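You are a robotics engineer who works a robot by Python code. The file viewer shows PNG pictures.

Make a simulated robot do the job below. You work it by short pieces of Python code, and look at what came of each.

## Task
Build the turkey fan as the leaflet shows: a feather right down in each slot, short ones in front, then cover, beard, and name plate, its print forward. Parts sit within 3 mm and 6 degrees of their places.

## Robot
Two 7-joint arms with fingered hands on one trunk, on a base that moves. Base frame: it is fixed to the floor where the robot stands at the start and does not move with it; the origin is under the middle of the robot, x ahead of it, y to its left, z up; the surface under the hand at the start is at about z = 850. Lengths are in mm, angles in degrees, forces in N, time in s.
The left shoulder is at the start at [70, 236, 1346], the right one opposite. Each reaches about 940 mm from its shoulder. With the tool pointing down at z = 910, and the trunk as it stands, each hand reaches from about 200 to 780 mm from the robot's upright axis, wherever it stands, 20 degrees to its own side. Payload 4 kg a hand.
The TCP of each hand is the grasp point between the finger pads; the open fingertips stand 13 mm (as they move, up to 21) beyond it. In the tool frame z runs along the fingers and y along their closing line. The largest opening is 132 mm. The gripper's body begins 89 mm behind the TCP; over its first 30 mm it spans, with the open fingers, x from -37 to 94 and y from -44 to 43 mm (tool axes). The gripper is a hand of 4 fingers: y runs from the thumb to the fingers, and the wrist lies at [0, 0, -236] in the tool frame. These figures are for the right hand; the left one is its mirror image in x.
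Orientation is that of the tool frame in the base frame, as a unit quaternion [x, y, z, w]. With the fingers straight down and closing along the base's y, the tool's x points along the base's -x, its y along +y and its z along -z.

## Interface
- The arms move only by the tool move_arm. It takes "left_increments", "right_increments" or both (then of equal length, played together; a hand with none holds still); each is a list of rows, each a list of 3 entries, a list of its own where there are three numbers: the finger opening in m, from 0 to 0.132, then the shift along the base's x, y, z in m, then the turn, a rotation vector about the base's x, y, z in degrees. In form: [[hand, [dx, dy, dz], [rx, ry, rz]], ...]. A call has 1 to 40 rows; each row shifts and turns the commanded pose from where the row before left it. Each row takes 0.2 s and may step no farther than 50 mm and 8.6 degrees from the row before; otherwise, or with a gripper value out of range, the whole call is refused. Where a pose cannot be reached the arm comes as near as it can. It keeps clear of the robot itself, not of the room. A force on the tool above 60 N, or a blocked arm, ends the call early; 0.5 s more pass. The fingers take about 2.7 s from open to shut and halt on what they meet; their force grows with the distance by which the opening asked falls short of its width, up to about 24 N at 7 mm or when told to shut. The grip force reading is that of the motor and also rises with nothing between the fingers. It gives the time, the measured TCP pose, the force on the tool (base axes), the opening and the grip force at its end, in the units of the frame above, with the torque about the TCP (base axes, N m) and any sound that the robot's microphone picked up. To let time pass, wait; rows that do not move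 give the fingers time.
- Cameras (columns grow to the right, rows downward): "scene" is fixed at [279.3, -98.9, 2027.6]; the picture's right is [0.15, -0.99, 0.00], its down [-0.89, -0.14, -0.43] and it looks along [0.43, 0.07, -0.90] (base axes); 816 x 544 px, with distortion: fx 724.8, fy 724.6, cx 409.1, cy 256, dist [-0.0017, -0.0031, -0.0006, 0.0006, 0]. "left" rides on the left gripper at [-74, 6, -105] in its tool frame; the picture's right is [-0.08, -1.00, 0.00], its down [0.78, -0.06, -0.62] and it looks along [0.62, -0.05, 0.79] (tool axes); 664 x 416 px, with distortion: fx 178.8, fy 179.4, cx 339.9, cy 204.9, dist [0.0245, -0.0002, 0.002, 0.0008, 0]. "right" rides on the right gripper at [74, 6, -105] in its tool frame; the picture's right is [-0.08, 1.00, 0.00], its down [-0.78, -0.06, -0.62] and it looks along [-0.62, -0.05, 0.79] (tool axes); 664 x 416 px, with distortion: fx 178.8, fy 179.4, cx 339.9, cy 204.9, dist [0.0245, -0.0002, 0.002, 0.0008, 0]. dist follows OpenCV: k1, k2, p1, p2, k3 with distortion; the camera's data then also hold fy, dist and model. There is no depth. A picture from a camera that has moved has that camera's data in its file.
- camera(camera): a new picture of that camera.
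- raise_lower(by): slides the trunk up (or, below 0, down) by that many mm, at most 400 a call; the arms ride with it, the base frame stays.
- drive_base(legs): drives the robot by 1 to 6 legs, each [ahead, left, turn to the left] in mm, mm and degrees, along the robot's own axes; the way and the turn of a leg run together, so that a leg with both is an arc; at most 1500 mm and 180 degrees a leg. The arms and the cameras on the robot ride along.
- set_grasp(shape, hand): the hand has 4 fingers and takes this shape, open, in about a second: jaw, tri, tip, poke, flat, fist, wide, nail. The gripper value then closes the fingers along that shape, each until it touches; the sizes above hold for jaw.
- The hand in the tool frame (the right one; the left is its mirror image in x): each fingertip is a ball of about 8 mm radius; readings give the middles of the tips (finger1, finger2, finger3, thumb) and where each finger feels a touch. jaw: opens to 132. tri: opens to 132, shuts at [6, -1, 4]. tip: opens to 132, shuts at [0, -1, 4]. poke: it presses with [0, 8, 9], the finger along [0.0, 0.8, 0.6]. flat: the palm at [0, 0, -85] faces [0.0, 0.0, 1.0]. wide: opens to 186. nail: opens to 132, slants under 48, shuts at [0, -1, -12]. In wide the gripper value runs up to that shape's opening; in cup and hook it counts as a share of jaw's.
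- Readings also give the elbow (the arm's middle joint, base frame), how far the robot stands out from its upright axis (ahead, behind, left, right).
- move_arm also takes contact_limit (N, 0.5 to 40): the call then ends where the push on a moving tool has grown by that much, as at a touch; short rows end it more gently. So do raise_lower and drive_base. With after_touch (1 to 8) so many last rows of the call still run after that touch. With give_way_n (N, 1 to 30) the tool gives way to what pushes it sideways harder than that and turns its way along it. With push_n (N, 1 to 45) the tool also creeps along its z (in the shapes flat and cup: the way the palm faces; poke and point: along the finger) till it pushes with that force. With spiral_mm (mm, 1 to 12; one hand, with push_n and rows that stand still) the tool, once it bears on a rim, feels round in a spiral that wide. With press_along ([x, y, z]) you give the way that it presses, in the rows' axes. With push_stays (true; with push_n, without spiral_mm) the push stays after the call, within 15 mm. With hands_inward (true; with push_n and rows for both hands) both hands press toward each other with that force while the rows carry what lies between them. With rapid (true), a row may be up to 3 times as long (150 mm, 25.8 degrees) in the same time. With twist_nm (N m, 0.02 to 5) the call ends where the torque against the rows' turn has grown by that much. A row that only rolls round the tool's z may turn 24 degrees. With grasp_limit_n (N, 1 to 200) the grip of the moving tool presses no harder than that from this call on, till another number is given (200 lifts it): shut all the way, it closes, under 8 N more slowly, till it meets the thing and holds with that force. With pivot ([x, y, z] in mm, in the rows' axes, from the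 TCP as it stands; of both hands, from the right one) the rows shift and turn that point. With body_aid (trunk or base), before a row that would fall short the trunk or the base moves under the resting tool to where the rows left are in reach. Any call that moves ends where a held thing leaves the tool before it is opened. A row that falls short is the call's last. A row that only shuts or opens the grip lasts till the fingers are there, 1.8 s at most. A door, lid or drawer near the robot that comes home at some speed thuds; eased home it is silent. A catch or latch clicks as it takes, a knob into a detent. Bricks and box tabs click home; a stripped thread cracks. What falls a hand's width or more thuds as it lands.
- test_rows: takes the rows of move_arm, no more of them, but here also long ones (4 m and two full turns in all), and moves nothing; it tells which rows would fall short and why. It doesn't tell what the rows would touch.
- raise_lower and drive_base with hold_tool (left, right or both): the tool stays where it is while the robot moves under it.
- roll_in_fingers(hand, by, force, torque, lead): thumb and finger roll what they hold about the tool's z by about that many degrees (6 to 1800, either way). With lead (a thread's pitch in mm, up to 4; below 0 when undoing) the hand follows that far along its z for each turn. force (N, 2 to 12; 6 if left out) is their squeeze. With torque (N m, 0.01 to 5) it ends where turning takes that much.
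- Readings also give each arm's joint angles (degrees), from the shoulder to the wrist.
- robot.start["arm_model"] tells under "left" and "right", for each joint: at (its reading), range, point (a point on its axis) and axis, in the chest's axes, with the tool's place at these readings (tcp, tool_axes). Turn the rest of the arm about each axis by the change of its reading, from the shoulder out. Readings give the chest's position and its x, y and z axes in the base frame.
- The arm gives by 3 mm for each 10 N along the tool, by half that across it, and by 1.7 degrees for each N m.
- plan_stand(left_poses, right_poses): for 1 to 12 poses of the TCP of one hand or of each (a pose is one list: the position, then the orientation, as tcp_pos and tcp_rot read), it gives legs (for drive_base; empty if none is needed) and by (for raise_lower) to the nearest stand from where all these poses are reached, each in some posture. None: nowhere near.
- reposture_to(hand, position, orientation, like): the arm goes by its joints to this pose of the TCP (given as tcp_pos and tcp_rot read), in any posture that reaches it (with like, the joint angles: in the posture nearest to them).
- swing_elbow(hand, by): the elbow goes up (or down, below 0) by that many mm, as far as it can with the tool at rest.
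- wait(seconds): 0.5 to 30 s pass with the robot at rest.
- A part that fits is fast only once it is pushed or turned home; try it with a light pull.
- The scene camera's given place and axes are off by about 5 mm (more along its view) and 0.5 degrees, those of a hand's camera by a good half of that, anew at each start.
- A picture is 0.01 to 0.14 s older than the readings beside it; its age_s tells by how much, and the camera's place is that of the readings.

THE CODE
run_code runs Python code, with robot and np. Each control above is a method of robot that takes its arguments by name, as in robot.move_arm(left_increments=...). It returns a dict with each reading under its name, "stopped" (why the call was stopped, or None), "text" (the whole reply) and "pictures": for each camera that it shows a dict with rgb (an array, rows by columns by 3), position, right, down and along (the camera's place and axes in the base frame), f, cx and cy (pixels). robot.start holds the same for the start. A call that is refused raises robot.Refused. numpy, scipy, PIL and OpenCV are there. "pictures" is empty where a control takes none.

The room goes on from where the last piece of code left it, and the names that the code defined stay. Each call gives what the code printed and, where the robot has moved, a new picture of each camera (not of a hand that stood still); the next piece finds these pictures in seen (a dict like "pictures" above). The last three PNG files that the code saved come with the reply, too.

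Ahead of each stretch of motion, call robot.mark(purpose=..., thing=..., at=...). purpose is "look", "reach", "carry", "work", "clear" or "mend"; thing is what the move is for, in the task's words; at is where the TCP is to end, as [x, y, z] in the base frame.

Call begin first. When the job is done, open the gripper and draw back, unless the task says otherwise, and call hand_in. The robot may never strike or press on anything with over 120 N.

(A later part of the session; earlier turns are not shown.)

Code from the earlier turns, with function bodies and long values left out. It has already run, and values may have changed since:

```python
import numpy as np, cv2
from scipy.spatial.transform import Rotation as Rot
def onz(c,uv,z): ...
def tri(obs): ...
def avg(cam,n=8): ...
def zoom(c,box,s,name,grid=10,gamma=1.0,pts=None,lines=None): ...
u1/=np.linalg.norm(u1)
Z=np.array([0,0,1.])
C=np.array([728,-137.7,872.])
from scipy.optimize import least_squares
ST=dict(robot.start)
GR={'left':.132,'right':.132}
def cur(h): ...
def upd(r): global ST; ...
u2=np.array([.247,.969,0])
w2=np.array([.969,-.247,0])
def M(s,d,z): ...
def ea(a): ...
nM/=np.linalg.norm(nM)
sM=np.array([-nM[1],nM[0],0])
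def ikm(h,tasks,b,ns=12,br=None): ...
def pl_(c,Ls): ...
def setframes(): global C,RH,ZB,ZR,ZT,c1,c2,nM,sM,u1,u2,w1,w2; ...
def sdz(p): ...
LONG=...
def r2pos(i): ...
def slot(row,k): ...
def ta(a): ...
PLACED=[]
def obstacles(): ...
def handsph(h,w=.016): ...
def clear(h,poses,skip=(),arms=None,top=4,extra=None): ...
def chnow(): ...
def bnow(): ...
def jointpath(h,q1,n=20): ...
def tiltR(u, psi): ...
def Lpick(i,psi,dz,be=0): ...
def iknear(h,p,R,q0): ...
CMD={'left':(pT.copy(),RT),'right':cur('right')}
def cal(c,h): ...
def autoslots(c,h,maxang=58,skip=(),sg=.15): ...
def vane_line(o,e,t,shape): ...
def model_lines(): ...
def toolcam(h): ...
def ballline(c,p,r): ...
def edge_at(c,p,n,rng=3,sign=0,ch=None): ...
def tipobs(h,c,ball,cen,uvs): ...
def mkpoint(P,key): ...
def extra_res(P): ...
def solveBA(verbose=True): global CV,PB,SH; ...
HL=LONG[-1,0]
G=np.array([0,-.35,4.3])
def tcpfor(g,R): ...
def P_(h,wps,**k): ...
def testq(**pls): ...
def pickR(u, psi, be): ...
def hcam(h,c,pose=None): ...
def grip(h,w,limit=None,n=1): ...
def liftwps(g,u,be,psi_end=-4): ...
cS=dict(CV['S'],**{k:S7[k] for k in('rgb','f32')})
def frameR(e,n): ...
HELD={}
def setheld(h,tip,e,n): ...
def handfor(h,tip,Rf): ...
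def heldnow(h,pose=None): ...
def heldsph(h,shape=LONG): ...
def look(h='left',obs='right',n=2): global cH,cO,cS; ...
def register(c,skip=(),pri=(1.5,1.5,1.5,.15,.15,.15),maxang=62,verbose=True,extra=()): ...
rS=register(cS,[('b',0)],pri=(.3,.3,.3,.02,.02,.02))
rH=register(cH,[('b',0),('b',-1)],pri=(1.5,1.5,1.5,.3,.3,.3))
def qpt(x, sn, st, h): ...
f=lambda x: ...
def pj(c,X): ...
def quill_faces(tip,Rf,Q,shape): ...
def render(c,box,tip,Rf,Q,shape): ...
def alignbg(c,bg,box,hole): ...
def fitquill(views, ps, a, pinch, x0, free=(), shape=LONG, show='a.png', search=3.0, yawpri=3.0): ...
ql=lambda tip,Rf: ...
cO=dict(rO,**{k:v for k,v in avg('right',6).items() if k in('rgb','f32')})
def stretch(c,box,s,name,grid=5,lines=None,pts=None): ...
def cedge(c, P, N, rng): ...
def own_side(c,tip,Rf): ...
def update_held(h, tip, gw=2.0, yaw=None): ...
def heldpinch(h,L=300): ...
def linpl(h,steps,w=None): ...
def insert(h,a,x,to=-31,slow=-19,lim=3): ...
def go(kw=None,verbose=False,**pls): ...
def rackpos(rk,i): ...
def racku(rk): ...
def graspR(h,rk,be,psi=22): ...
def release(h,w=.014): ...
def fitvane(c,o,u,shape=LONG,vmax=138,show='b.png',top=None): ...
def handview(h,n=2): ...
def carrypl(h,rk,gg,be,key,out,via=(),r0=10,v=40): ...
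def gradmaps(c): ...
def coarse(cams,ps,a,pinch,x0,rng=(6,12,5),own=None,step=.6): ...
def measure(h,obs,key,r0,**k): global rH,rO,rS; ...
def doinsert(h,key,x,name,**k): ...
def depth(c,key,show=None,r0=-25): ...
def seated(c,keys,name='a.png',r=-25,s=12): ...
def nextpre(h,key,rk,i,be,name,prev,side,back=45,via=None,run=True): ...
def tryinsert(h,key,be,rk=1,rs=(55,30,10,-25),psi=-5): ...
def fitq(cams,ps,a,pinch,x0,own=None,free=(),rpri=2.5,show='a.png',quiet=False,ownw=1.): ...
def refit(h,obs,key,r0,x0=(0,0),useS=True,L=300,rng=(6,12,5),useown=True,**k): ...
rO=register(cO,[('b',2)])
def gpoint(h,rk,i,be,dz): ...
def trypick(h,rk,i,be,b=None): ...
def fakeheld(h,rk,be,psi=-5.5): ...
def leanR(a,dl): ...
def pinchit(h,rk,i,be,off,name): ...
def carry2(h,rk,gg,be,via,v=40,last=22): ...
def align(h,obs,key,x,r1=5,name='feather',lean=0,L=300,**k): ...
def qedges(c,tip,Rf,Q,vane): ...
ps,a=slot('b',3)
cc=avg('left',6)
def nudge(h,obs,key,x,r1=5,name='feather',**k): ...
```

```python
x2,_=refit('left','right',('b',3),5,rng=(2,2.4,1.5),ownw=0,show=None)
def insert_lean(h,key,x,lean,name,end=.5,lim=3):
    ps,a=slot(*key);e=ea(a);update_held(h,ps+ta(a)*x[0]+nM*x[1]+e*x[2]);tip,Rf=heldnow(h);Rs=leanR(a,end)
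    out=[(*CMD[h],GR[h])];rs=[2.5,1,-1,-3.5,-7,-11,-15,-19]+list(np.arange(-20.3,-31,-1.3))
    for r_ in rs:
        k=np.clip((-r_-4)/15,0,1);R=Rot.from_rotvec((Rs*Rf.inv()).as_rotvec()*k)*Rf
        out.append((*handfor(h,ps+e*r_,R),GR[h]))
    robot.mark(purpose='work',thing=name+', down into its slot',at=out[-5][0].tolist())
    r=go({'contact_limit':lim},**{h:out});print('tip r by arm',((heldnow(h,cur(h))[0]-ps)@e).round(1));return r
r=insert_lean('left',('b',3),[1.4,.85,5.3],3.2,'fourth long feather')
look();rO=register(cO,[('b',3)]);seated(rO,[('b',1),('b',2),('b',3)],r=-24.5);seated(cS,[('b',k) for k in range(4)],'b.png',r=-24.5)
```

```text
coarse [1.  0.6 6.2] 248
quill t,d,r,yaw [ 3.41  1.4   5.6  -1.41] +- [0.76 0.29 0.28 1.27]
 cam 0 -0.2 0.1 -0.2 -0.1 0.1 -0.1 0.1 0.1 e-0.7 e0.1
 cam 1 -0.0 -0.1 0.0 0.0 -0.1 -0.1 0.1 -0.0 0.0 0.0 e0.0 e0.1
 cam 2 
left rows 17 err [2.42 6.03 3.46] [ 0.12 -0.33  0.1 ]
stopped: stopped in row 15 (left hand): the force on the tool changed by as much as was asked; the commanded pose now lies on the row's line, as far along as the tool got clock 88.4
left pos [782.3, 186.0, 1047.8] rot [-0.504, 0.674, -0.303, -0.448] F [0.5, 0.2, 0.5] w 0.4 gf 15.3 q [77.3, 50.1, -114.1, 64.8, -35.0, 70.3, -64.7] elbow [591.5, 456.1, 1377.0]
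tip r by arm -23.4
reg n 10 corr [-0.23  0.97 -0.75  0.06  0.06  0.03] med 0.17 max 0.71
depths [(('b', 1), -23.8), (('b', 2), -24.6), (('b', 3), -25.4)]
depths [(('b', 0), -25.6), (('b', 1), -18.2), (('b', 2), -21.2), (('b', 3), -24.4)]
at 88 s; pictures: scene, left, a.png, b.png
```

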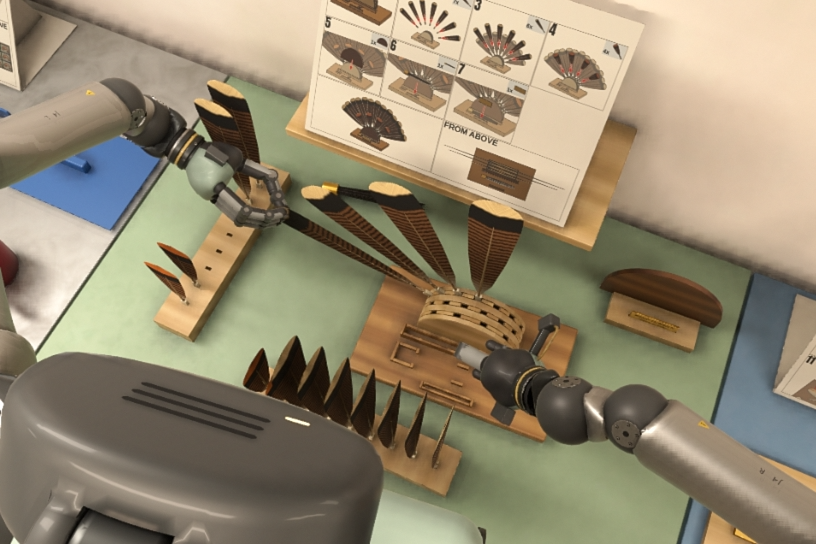

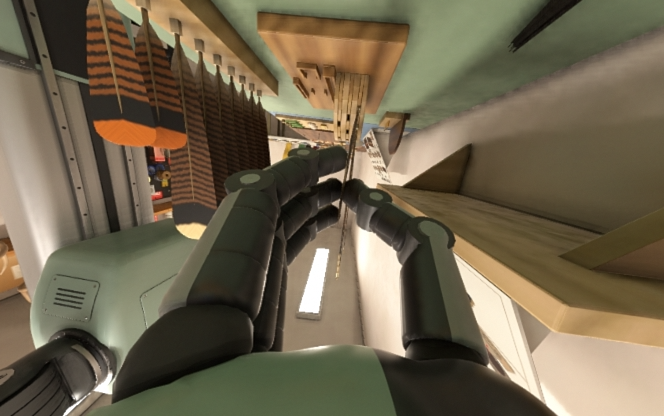

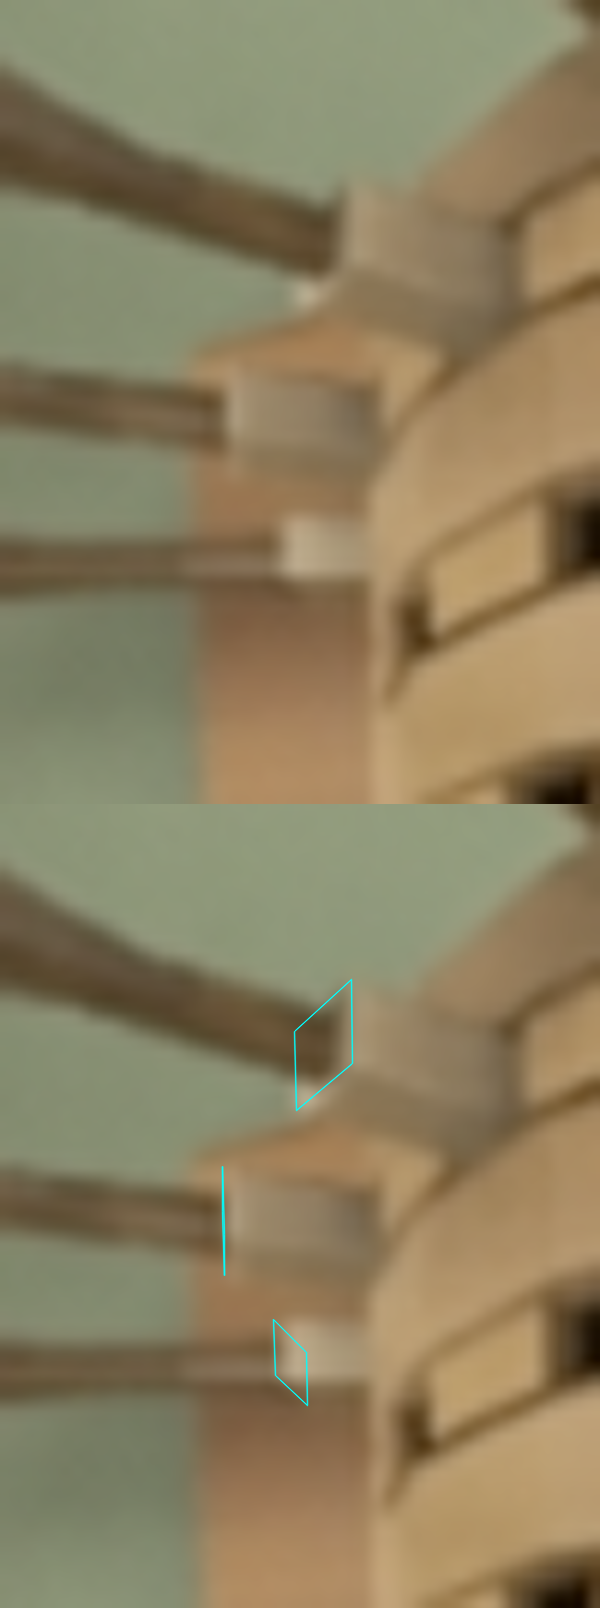

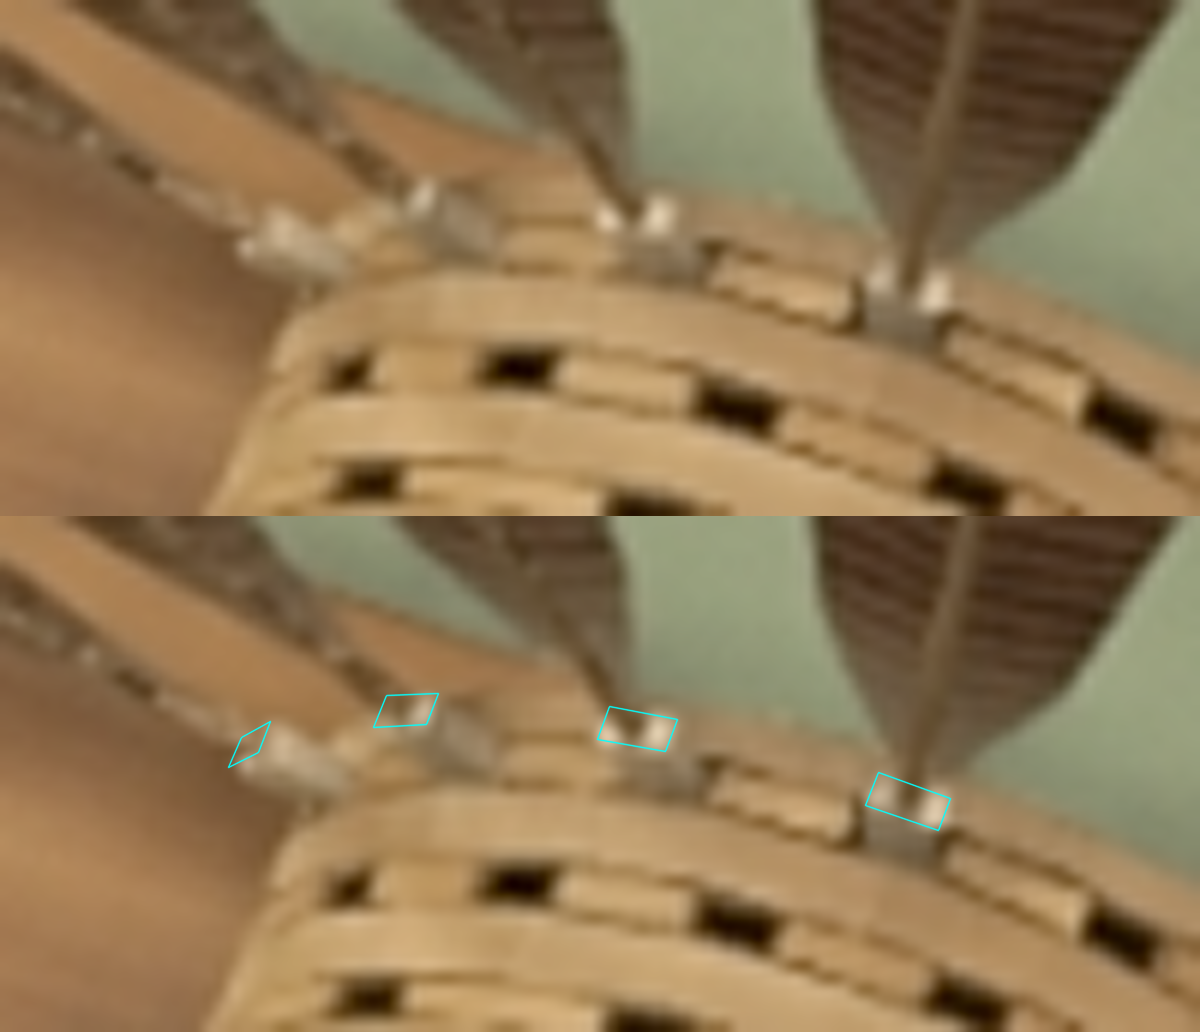

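```python
def rtasks(be,idx=(0,1,3,6),keys=(('b',-1),('b',-3),('m',.5),('m',-2.5))):
    ts=[]
    for i in idx:
        for nm,psi,dz in(('pre',22,18),('l',-5,35)):
            R=graspR('right',2,be,psi);ts.append(('%s%d'%(nm,i),tcpfor(gpoint('right',2,i,be,dz),R),R))
    sv=HELD.get('right');HELD['right']=fakeheld('right',2,be)
    for k in keys:
        ps,a=slot(*k);ts.append((str(k),*handfor('right',ps+ea(a)*30,frameR(ea(a),nM))))
    return ts
print('wrist for be=-10',sdz(C+graspR('right',2,-10,0).apply([0,0,-236])),[t[0] for t in rtasks(0)])
for be in(0,-10,10):
    ts=rtasks(be);res=[]
    for x in(40,70,100,130,160):
        for y in(-40,0,40,80):
            for hd in(-20,-8,4):
                o=ikm('right',ts,(x,y,hd,1445),6,'B')[0];res.append((round(o.min(),1),x,y,hd,o.round().tolist()))
    print(be)
    for r in sorted(res,key=lambda r:-r[0])[:4]:print(r)
```

```text
wrist for be=-10 [  -1.87   40.94 1126.27] ['pre0', 'l0', 'pre1', 'l1', 'pre3', 'l3', 'pre6', 'l6', "('b', -1)", "('b', -3)", "('m', 0.5)", "('m', -2.5)"]
0
(np.float64(-5.8), 100, 0, 4, [-6.0, 9.0, 1.0, 14.0, 9.0, 25.0, 24.0, 16.0, 13.0, 7.0, -4.0, 13.0])
(np.float64(-6.1), 160, -40, -8, [-5.0, 12.0, 2.0, 18.0, 12.0, 15.0, 21.0, -3.0, 23.0, 22.0, -6.0, 28.0])
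(np.float64(-7.7), 100, 40, 4, [-7.0, 6.0, -2.0, 10.0, 6.0, 20.0, 20.0, 22.0, 10.0, -8.0, 1.0, 1.0])
(np.float64(-8.7), 130, 40, -8, [1.0, 11.0, 3.0, 15.0, 10.0, 25.0, 25.0, 10.0, 17.0, -9.0, -5.0, 6.0])
-10
(np.float64(7.0), 100, -40, 4, [7.0, 19.0, 10.0, 24.0, 19.0, 27.0, 35.0, 12.0, 20.0, 7.0, 11.0, 26.0])
(np.float64(1.2), 130, -40, 4, [1.0, 14.0, 5.0, 19.0, 14.0, 30.0, 30.0, 13.0, 18.0, 15.0, 15.0, 27.0])
(np.float64(0.4), 160, -40, -8, [5.0, 19.0, 9.0, 24.0, 18.0, 18.0, 25.0, 0.0, 25.0, 15.0, 11.0, 29.0])
(np.float64(-2.5), 130, 0, 4, [0.0, 10.0, 3.0, 15.0, 10.0, 26.0, 25.0, 20.0, 14.0, -2.0, 15.0, 13.0])
10
(np.float64(-14.7), 70, 0, -8, [6.0, 18.0, 9.0, 23.0, 18.0, 17.0, 24.0, 0.0, 12.0, -6.0, -15.0, 11.0])
(np.float64(-17.9), 40, 40, -8, [10.0, 20.0, 13.0, 24.0, 20.0, 22.0, 31.0, 5.0, -3.0, -18.0, -10.0, 3.0])
(np.float64(-28.2), 100, 80, 4, [-25.0, -9.0, -23.0, 0.0, -9.0, 10.0, 10.0, 24.0, 5.0, -10.0, -28.0, -22.0])
(np.float64(-30.5), 160, 0, -8, [-31.0, 2.0, -19.0, 8.0, 2.0, 17.0, 20.0, 2.0, 17.0, 13.0, -26.0, 20.0])
at 88 s; pictures: none, as the robot has not moved
```

```python
for a_,b_ in(((48,168),(51.5,132.5)),((207,190),(211,138)),((158,289),(184,229))):
    X,e=tri([(CV['R0'],a_),(CV['R2'],b_)]);print(X,sdz(X),e)
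print(sdz(onz(CV['S'],[(775,391),(797,297)],855)))
def rtask2():
    ts=[]
    for i,k,be in((0,('b',-1),-20),(1,('b',-2),-15),(2,('b',-3),-5),(3,('m',-2.5),-5),(5,('m',-.5),-15),(6,('m',.5),-20)):
        ts+=rtasks(be,(i,),(k,))
    return ts
ts=rtask2();res=[]
for x in(100,130,160,190):
    for y in(-70,-40,-10,20):
        for hd in(-14,-8,-2,4):
            o=ikm('right',ts,(x,y,hd,1445),6,'B')[0];res.append((round(o.min(),1),x,y,hd,o.round().astype(int).tolist()))
print([t[0] for t in ts])
for r in sorted(res,key=lambda r:-r[0])[:8]:print(r)
```

```text
[  563.57 -1055.1    878.82] [-928.49   42.97  878.82] [array([-15.21,   1.19]), array([13.63, -0.5 ])]
[ 670.08 -635.29  874.66] [-495.7    59.8   874.66] [array([-3.85,  0.3 ]), array([ 3.8 , -0.13])]
[ 834.36 -704.94 1107.47] [-529.65  234.98 1107.47] [array([ 0.63, -0.19]), array([-0.51,  0.1 ])]
[[-503.7    71.82  855.  ]
 [-513.17  254.86  855.  ]]
['pre0', 'l0', "('b', -1)", 'pre1', 'l1', "('b', -2)", 'pre2', 'l2', "('b', -3)", 'pre3', 'l3', "('m', -2.5)", 'pre5', 'l5', "('m', -0.5)", 'pre6', 'l6', "('m', 0.5)"]
(np.float64(10.7), 100, -40, 4, [15, 24, 25, 14, 25, 27, 11, 27, 17, 15, 27, 25, 33, 19, 22, 38, 13, 21])
(np.float64(8.4), 130, -70, 4, [10, 23, 27, 10, 25, 30, 8, 26, 28, 14, 24, 31, 31, 16, 25, 35, 10, 24])
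(np.float64(8.0), 130, -10, -2, [13, 23, 27, 12, 24, 25, 8, 23, 9, 13, 27, 19, 30, 17, 24, 36, 12, 23])
(np.float64(7.5), 100, -70, 4, [16, 26, 28, 16, 27, 32, 13, 27, 25, 18, 23, 30, 36, 14, 24, 34, 7, 21])
(np.float64(6.7), 130, -40, -2, [14, 26, 30, 13, 27, 30, 10, 27, 20, 15, 22, 28, 32, 13, 26, 32, 7, 24])
(np.float64(6.0), 160, -10, -8, [12, 22, 30, 11, 24, 28, 7, 23, 13, 12, 21, 22, 29, 12, 27, 31, 6, 26])
(np.float64(5.5), 130, -40, 4, [9, 20, 23, 8, 22, 25, 5, 22, 22, 10, 28, 24, 28, 20, 21, 36, 15, 23])
(np.float64(5.3), 160, -40, -2, [8, 20, 26, 8, 22, 29, 5, 22, 24, 10, 22, 27, 27, 14, 25, 33, 9, 25])
at 88 s; pictures: none, as the robot has not moved
```

```python
def carry_with_base(p,R,b0,b1):
    D=Rot.from_euler('z',b1[2]-b0[2],degrees=True);return np.r_[b1[:2],0]+D.apply(p-np.r_[b0[:2],0]),D*R
B0=np.array(ST['robot x, y, heading']);B1=np.array([120,-35,0.])
ps,a=slot('b',3);p,R=CMD['left']
robot.mark(purpose='clear',thing='fourth long feather',at=(p+ea(a)*32).tolist());release('left',.012);PLACED.append(('b',3))
RgL=graspR('left',1,0);preL=tcpfor(gpoint('left',1,6,0,18),RgL)+Z*45-u1*20
Rm=Rot.from_rotvec((RgL*R.inv()).as_rotvec()*.3)*R
plL=P_('left',[(p+ea(a)*33-nM*2,R),(p+ea(a)*55-nM*45+Z*45,Rm),(preL-u1*50-Z*15,RgL),(preL,RgL)],v=[16,35,45,40],blend=[6,30,30])
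clear('left',plL[1:],top=5)
RgR=graspR('right',2,-20);preR=tcpfor(gpoint('right',2,0,-20,18),RgR)+Z*45
pR,RR=carry_with_base(preR,RgR,B1,B0);print(pR,sdz(pR))
p,R=CMD['right']
plR=P_('right',[(p+Z*70-sM*30-nM*10,R),(pR,RR,.012)],v=40,n=len(plL)-1)
clear('right',plR,top=5)
ok=testq(left=plL,right=plR)
```

```text
open 12.2 [0.1, 0.1, -0.1] []
left clear [('b3', 1.4, 2, 45), ('r1_6', 8.9, 0, 65), ('shelf', 31.2, 0, 56), ('r1_7', 44.2, 2, 59), ('leaflet', 58.6, 0, 56)]
[ 562.53 -107.3  1246.83] [  -1.64 -155.25 1246.83]
right clear [('r2_0', 45.7, 10, 0), ('hub', 46.6, 0, 30), ('b0', 58.6, 13, 67), ('r2_1', 59.1, 11, 0), ('r2_2', 83.9, 12, 0)]
['every row is in reach']
at 90 s; pictures: scene, left
```

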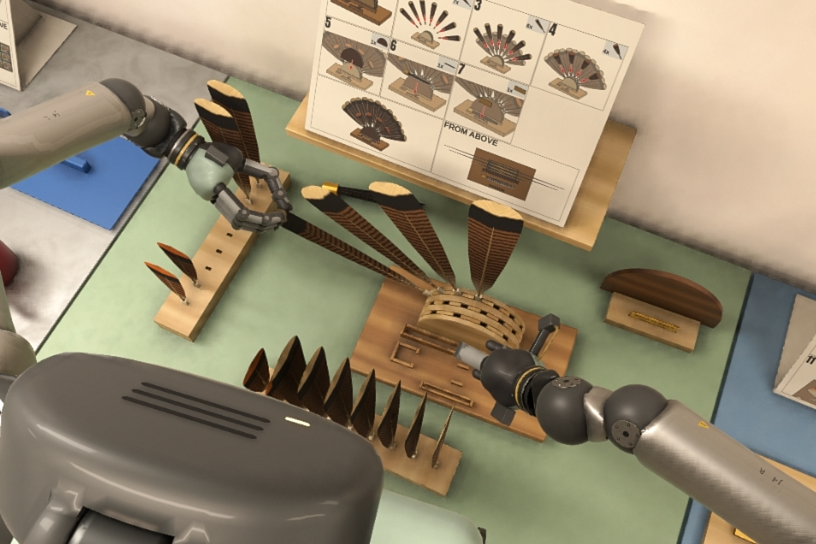

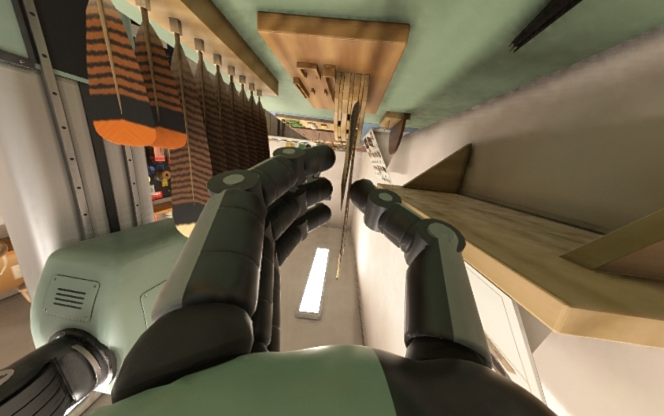

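```python
p,R=CMD['left']
plL=P_('left',[(p+ea(a)*38,R),(p+ea(a)*60-nM*45+Z*45,Rm),(preL-u1*50-Z*15,RgL),(preL,RgL)],v=[16,35,45,40],blend=[6,30,30])
clear('left',plL[1:],top=3)
p,R=CMD['right'];plR=P_('right',[(p+Z*70-sM*30-nM*10,R),(pR,RR,.012)],v=40,n=len(plL)-1)
rO0=register(cal(avg('right',2),'right'));seated(rO0,[('b',1),('b',2),('b',3)],r=-24.5,s=8)
if testq(left=plL,right=plR):
    robot.mark(purpose='reach',thing='first long feather of the front rack',at=preR.tolist())
    go(left=plL,right=plR)
    def drive(B1,**k):
        B0=np.array(ST['robot x, y, heading']);dh=B1[2]-B0[2]
        d=Rot.from_euler('z',-(B0[2]+dh/2),degrees=True).apply(np.r_[B1[:2]-B0[:2],0])
        r=upd(robot.drive_base(legs=[[float(d[0]),float(d[1]),float(dh)]],**k));Bn=np.array(ST['robot x, y, heading']);print('base',Bn,r['stopped'])
        for h in CMD:
            if k.get('hold_tool') not in(h,'both'):CMD[h]=carry_with_base(*CMD[h],B0,Bn)
            print(h,cur(h)[0],cur(h)[0]-CMD[h][0],np.degrees((cur(h)[1]*CMD[h][1].inv()).as_rotvec()))
        return r
    drive(B1)
```

```text
left clear [('b3', 2.7, 2, 45), ('r1_6', 6.9, 3, 59), ('shelf', 31.0, 0, 56)]
reg n 10 corr [-0.18  0.94 -0.87  0.06  0.08 -0.04] med 0.15 max 0.4
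depths [(('b', 1), -23.4), (('b', 2), -24.6), (('b', 3), -25.4)]
['every row is in reach']
left rows 17 err [-0.58  0.49  0.73] [ 0.06  0.11 -0.13]
right rows 17 err [-1.43 -0.9  -0.83] [ 0.17 -0.08 -0.01]
stopped: None clock 93.8
left pos [855.5, 297.8, 1247.8] rot [-0.594, 0.782, -0.151, 0.115] F [-1.2, 0.1, -0.7] w 13.0 gf 0.0 q [122.1, 62.8, -114.2, 105.2, -72.6, 2.7, -55.4] elbow [523.7, 513.7, 1527.4]
right pos [561.1, -108.2, 1246.0] rot [0.954, -0.156, -0.13, -0.219] F [0.1, 0.5, 0.6] w 12.5 gf 0.0 q [99.5, 49.7, -83.9, 129.6, -70.5, 30.4, -80.2] elbow [459.8, -502.8, 1484.0]
base [114.2 -34.3  -0.3] None
left [ 707.9  327.9 1247.7] [1.97 1.15 0.63] [ 0.04  0.09 -0.02]
right [ 470.3 -114.  1247.6] [ 1.83 -0.86  0.77] [ 0.37 -0.34 -0.04]
at 96 s; pictures: scene, right, left, a.png
```

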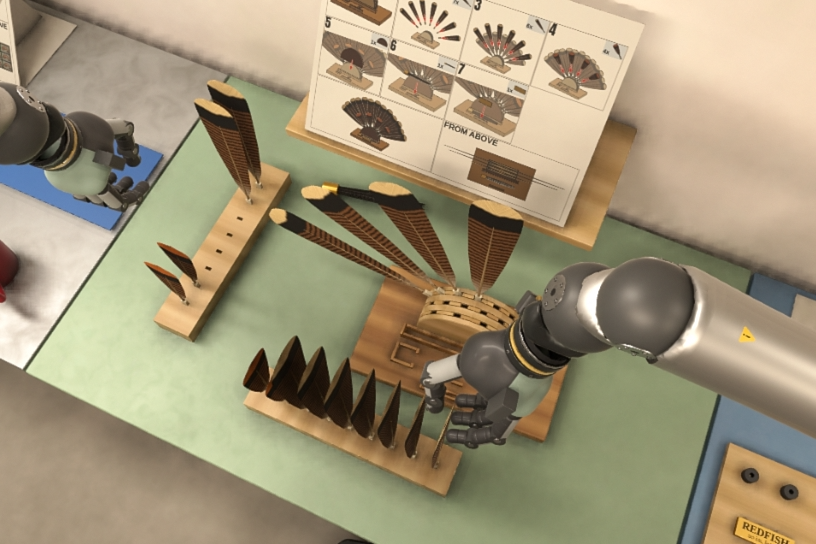

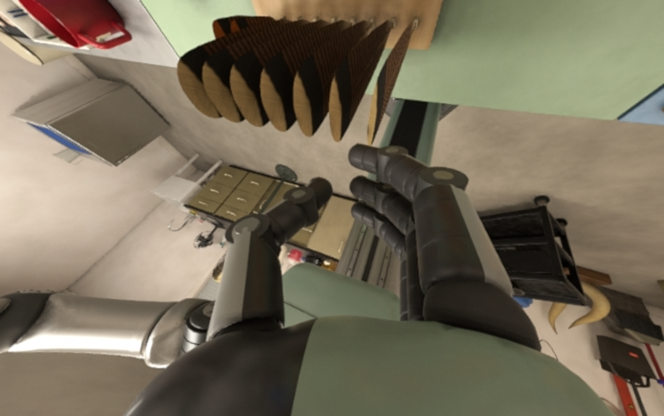

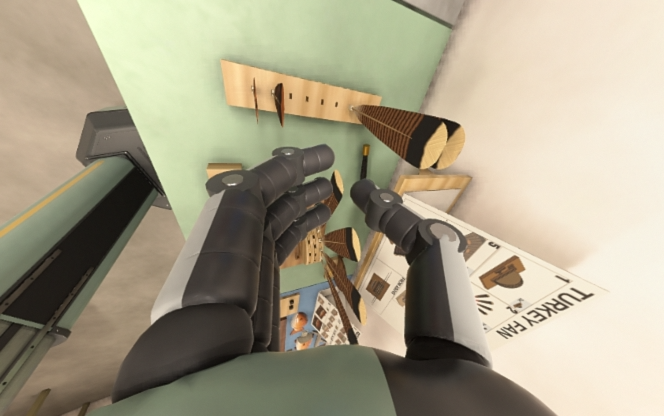

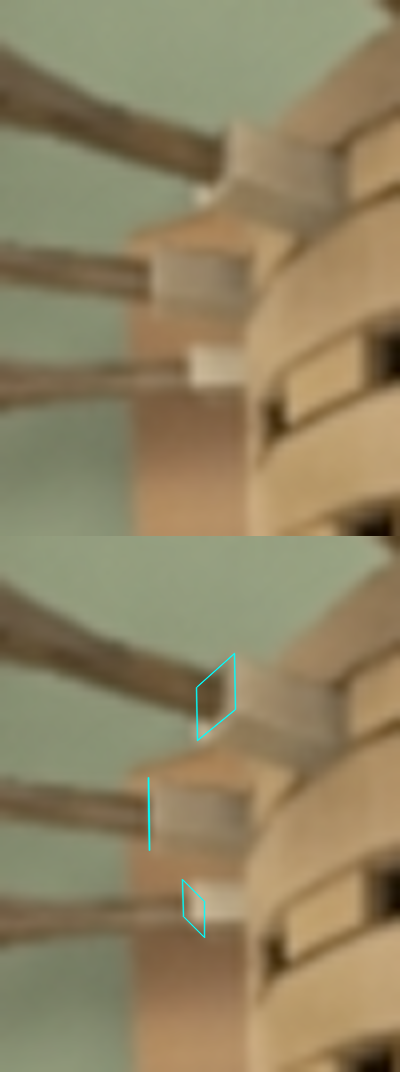

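```python
for h in CMD:
    CMD[h]=((CMD[h][0]+cur(h)[0])/2,Rot.from_rotvec((cur(h)[1]*CMD[h][1].inv()).as_rotvec()*.5)*CMD[h][1])
c=handview('right')
off=fitvane(c,r2pos(0),u2,vmax=143)
off1=fitvane(c,r2pos(1),u2,vmax=143,show=None)
zoom(c,(170,0,450,160),5,'a.png',20,gamma=.6,lines=pl_(c,model_lines()[2:]))
```

```text
vane du,dw,dz,yaw [-4.3  -1.03 -0.09  0.4 ] n 26 med 0.08
vane du,dw,dz,yaw [-3.66 -1.37 -1.02  0.12] n 27 med 0.1
at 96 s; pictures: b.png, a.png
```

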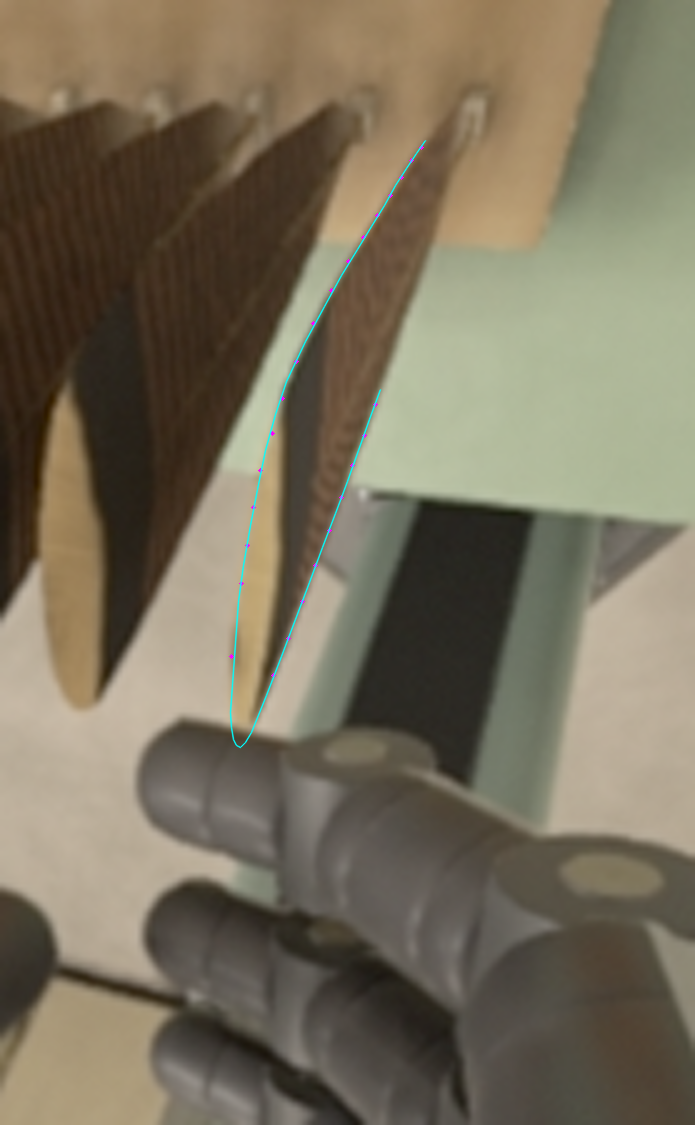

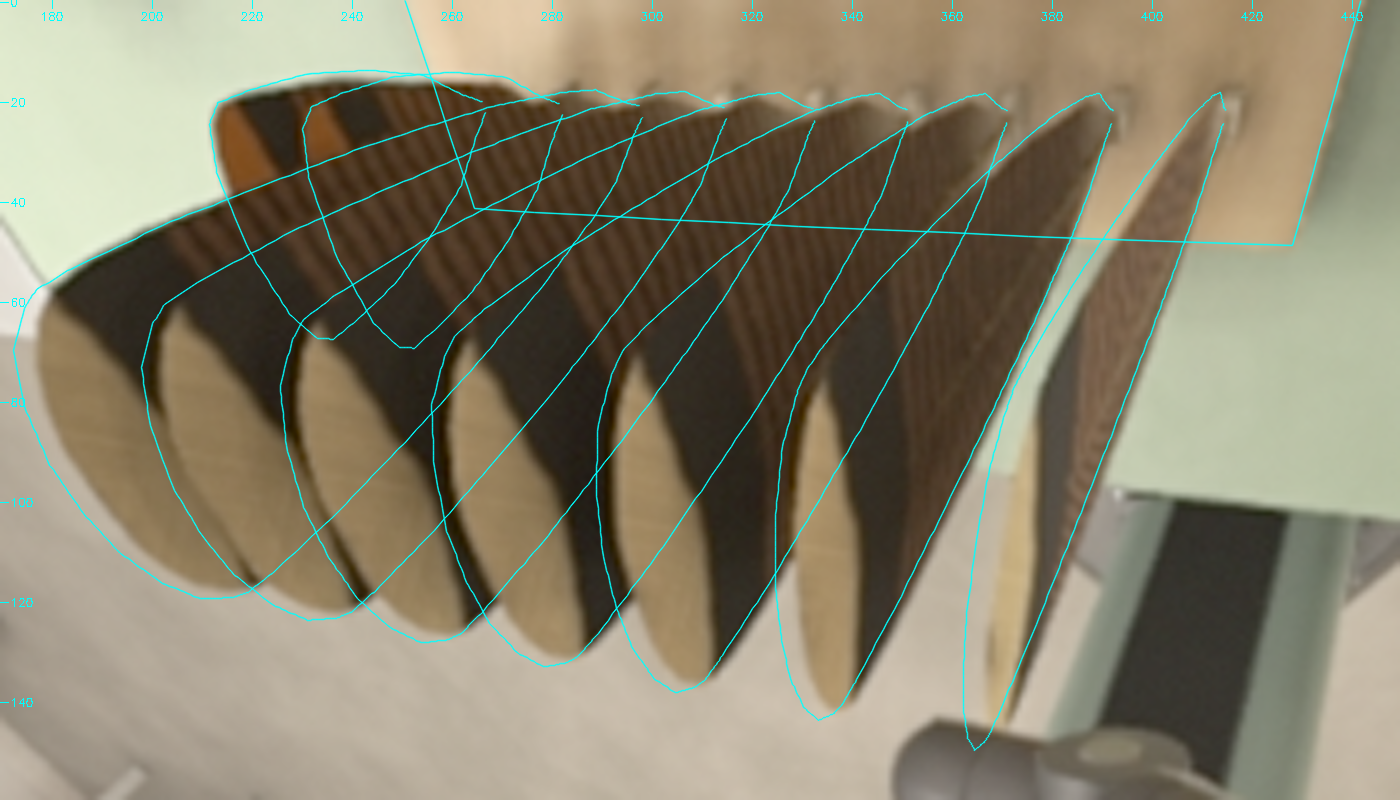

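```python
pre=tcpfor(gpoint('right',2,0,-20,18)+off*[1,1,0],RgR)
robot.mark(purpose='reach',thing='fifth long feather',at=pre.tolist())
go(right=P_('right',[(pre,RgR)],v=20,acc=1))
off=fitvane(handview('right'),r2pos(0),u2,vmax=140)
```

```text
right rows 4 err [4.91 0.2  0.87] [ 0.19 -0.13 -0.15]
stopped: None clock 96.9
right pos [479.5, -116.2, 1202.7] rot [0.963, -0.091, -0.144, -0.21] F [0.0, 0.2, -0.9] w 12.7 gf 0.1 q [94.5, 49.8, -87.2, 128.2, -69.0, 24.5, -84.8] elbow [427.0, -514.2, 1461.6]
vane du,dw,dz,yaw [-0.44  0.37  0.03  0.07] n 5 med 0.65
at 97 s; pictures: scene, right, b.png
```

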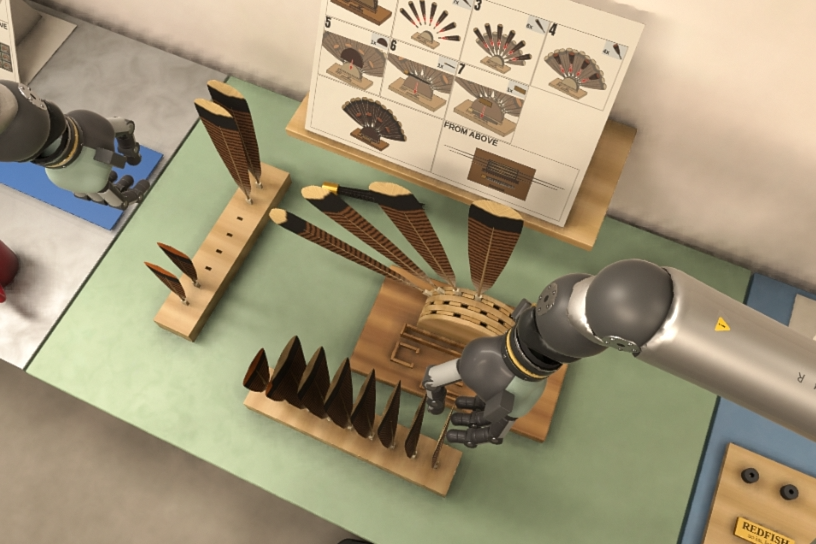

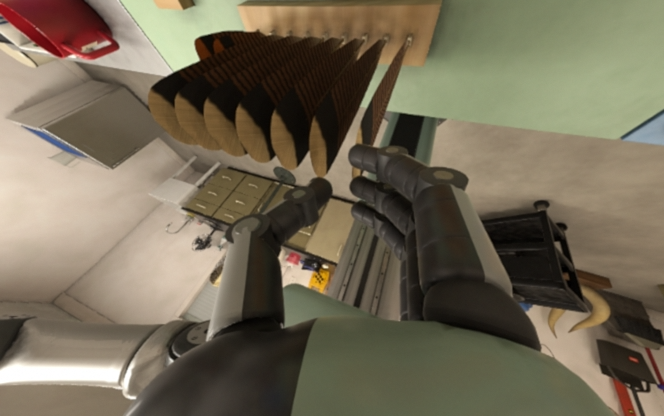

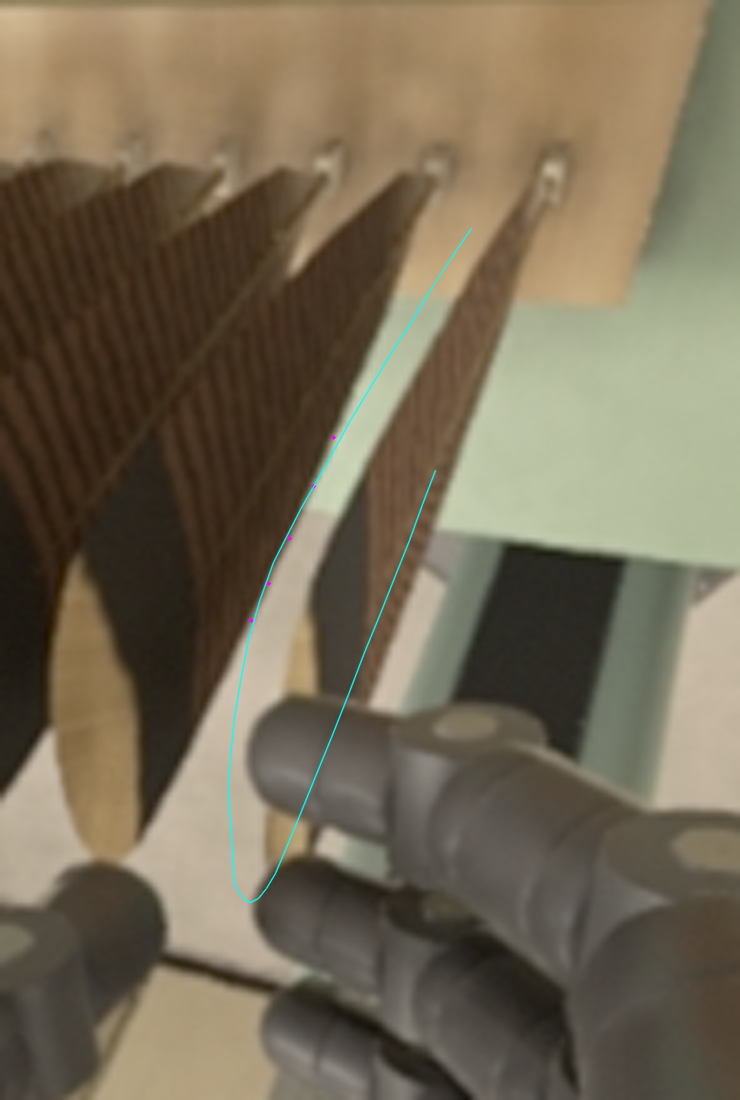

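```python
def resync(h,c=None):
    p,R=cur(h)
    if c is not None:
        t=toolcam(h);pc=c['position']-R.apply(t['position']);print('tcp by camera reading',pc,'by arm',p);p=(p+pc)/2
    CMD[h]=(p,Rot.from_rotvec((R*CMD[h][1].inv()).as_rotvec()*.7)*CMD[h][1])
_fv=fitvane
def fitvane(c,o,u,shape=LONG,vmax=138,show='b.png'):
    t=np.cross(Z,u);H=shape[-1,0];hs=np.r_[np.arange(H*.3,H-26,14),H-np.array([24,18,13,9,6,3.5,1.5])]
    ws=np.interp(hs,*shape.T);L=np.array([(w,h) for w,h in zip(ws,hs)]+[(-w,h) for w,h in zip(ws[::-1],hs[::-1])])
    def W(x,l): l=np.atleast_2d(l);return o+np.outer(l[:,0]+x[1],t)+np.outer(l[:,1]+x[2],Z)+np.outer(x[0]+x[4]*(l[:,1]-H)/H+x[3]*l[:,0]/57.3,u)
    def hidden(A,B):
        v=max(A[1],B[1]);return v>172 or (v>vmax and (A[0]<345 if c['hand']=='left' else A[0]>335))
    gx,gy=gradmaps(c);best=(-1,None)
    for du in np.arange(-11,11.1,.7):
        for dw in np.arange(-7,7.1,1.4):
            x=np.array([du,dw,0,0,0]);U=pj(c,W(x,L));A,B=U[:-1],U[1:];T_=(B-A);T_/=np.linalg.norm(T_,axis=1,keepdims=True);Mi=((A+B)/2).astype(np.float32)
            g=-cv2.remap(gx,Mi[None,:,0],Mi[None,:,1],cv2.INTER_LINEAR)[0]*T_[:,1:]+cv2.remap(gy,Mi[None,:,0],Mi[None,:,1],cv2.INTER_LINEAR)[0]*T_[:,:1]
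            ok=np.array([not hidden(a_,b_) for a_,b_ in zip(A,B)]);s=np.minimum(np.linalg.norm(g,axis=1),20)[ok].sum()-(du*du+dw*dw)*.3
            if s>best[0]:best=(s,x)
    x=best[1].astype(float)
    for rng in(2,1.5):
        ms=[]
        for la,lb in zip(L[:-1],L[1:]):
            A,B=pj(c,W(x,[la,lb]))
            if hidden(A,B):continue
            T_=(B-A)/np.linalg.norm(B-A);N=np.array([-T_[1],T_[0]]);m=cedge(c,np.linspace(A,B,5),N,rng)
            if m and m[1]>8:ms.append(((la+lb)/2,(A+B)/2+N*m[0],N))
        def f(x):
            r=np.array([(pj(c,W(x,l))[0]-p)@N/.6 for l,p,N in ms]);return np.r_[r/(1+(r/1.5)**2)**.45,x/[8,4,1.2,1.5,2]]
        x=least_squares(f,x).x
    print('vane du,dw,dz,yaw,lean',x,'n',len(ms),'med',np.median([abs((pj(c,W(x,l))[0]-p)@N) for l,p,N in ms]).round(2))
    if show:
        uv=pj(c,W(x,L));zoom(c,(max(0,int(uv[:,0].min())-45),max(0,int(uv[:,1].min())-25),int(uv[:,0].max())+45,225),4,show,0,gamma=.7,lines=[uv],pts=[m[1] for m in ms])
    return u*x[0]+t*x[1]+Z*x[2]
resync('right',seen['right'])
c=handview('right');off=fitvane(c,r2pos(0),u2,vmax=140);fitvane(c,r2pos(1),u2,vmax=140,show=None)
g=CMD['right'][0]+CMD['right'][1].apply(G);print('pinch rel. vane top u,w,z',(g-r2pos(0)-off)@u2,(g-r2pos(0)-off)@w2,g[2]-ZR-HL)
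```

```text
tcp by camera reading [ 478.11 -115.14 1201.52] by arm [ 479.5 -116.2 1202.7]
vane du,dw,dz,yaw,lean [-4.18 -2.52 -0.28  0.63 -2.38] n 23 med 0.13
vane du,dw,dz,yaw,lean [-3.35 -1.56 -0.69  0.49 -1.81] n 21 med 0.13
pinch rel. vane top u,w,z 1.667786249977095 -6.523131892369959 18.282712694356746
at 97 s; pictures: b.png
```

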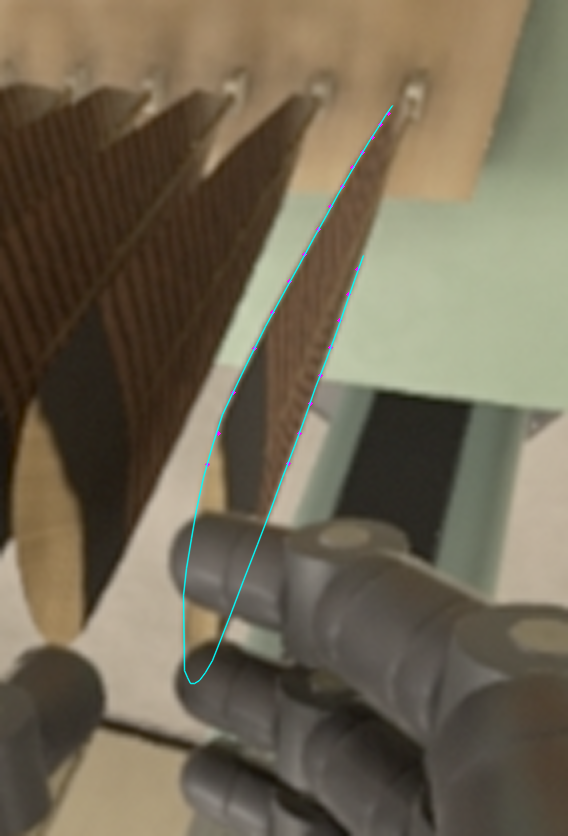

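```python
NAT=-6.
def yawR(k,a): 
    R0_=frameR(Z,u2);R1_=frameR(ea(a),nM);return Rot.from_rotvec((R1_*R0_.inv()).as_rotvec()*k)*R0_
gg=pinchit('right',2,0,-20,off,'fifth long feather')
key=('b',-1);ps,a=slot(*key)
via=[(M(-95,-205,965),yawR(.25,a)),(M(-95,-60,1025),yawR(.8,a)),(ps+ea(a)*45,leanR(a,0)),(ps+ea(a)*12,leanR(a,0))]
pl=carry2('right',2,gg,-20,via)
clear('right',pl[5:],extra=heldsph('right'),top=6)
if gg is not None and testq(right=pl):
    robot.mark(purpose='carry',thing='fifth long feather',at=pl[-1][0].tolist())
    go(right=pl)
    look('right',None);rS=dict(cS);rH=register(cH,[('b',-1)],pri=(1.5,1.5,1.5,.3,.3,.3))
    ps,a=slot(*key);uv=pj(rH,ps)[0].astype(int);zoom(rH,(uv[0]-30,max(0,uv[1]-25),uv[0]+30,uv[1]+45),14,'c.png',5,gamma=.7)
    uv=pj(rS,ps)[0].astype(int);zoom(rS,(uv[0]-20,uv[1]-40,uv[0]+50,uv[1]+15),14,'b.png',5,gamma=.7)
```

```text
right rows 9 err [-1.75 -1.94 -0.75] [0.05 0.02 0.38]
stopped: None clock 99.6
right pos [474.3, -118.6, 1162.7] rot [0.963, -0.087, -0.146, -0.208] F [-0.4, 0.1, 0.4] w 12.7 gf 0.1 q [90.1, 49.9, -89.8, 127.8, -67.3, 19.4, -88.2] elbow [429.2, -517.1, 1441.0]
grip 2.2 14.8 [[24.3, 4.3, 7.0], [1.3, 1.2, 7.2], [-22.1, -2.1, 5.6], [-1.0, -3.9, 0.6]]
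right clear [('rack2', 7.3, 0, 207), ('hub', 10.5, 18, 207), ('r2_1', 15.3, 0, 50), ('b0', 28.7, 18, 71), ('r2_2', 39.5, 0, 54), ('b1', 61.9, 18, 207)]
['every row is in reach']
right rows 23 err [ -9.17 -13.32  27.34] [0.04 0.33 2.3 ]
stopped: stopped in row 23 (right hand): the held thing left the tool; the commanded pose is now the measured one clock 105.7
right pos [673.7, -301.4, 1291.5] rot [-0.601, 0.713, 0.271, 0.236] F [-0.1, -0.6, 0.0] w 0.0 gf 15.2 q [117.6, 60.0, -113.2, 89.1, -63.9, 48.8, -39.4] elbow [364.3, -554.7, 1521.6]
['heard: thud']
reg n 6 corr [ 1.18 -0.33  0.32  0.03  0.22  0.32] med 0.06 max 0.13
at 106 s; pictures: scene, right, c.png, b.png
```

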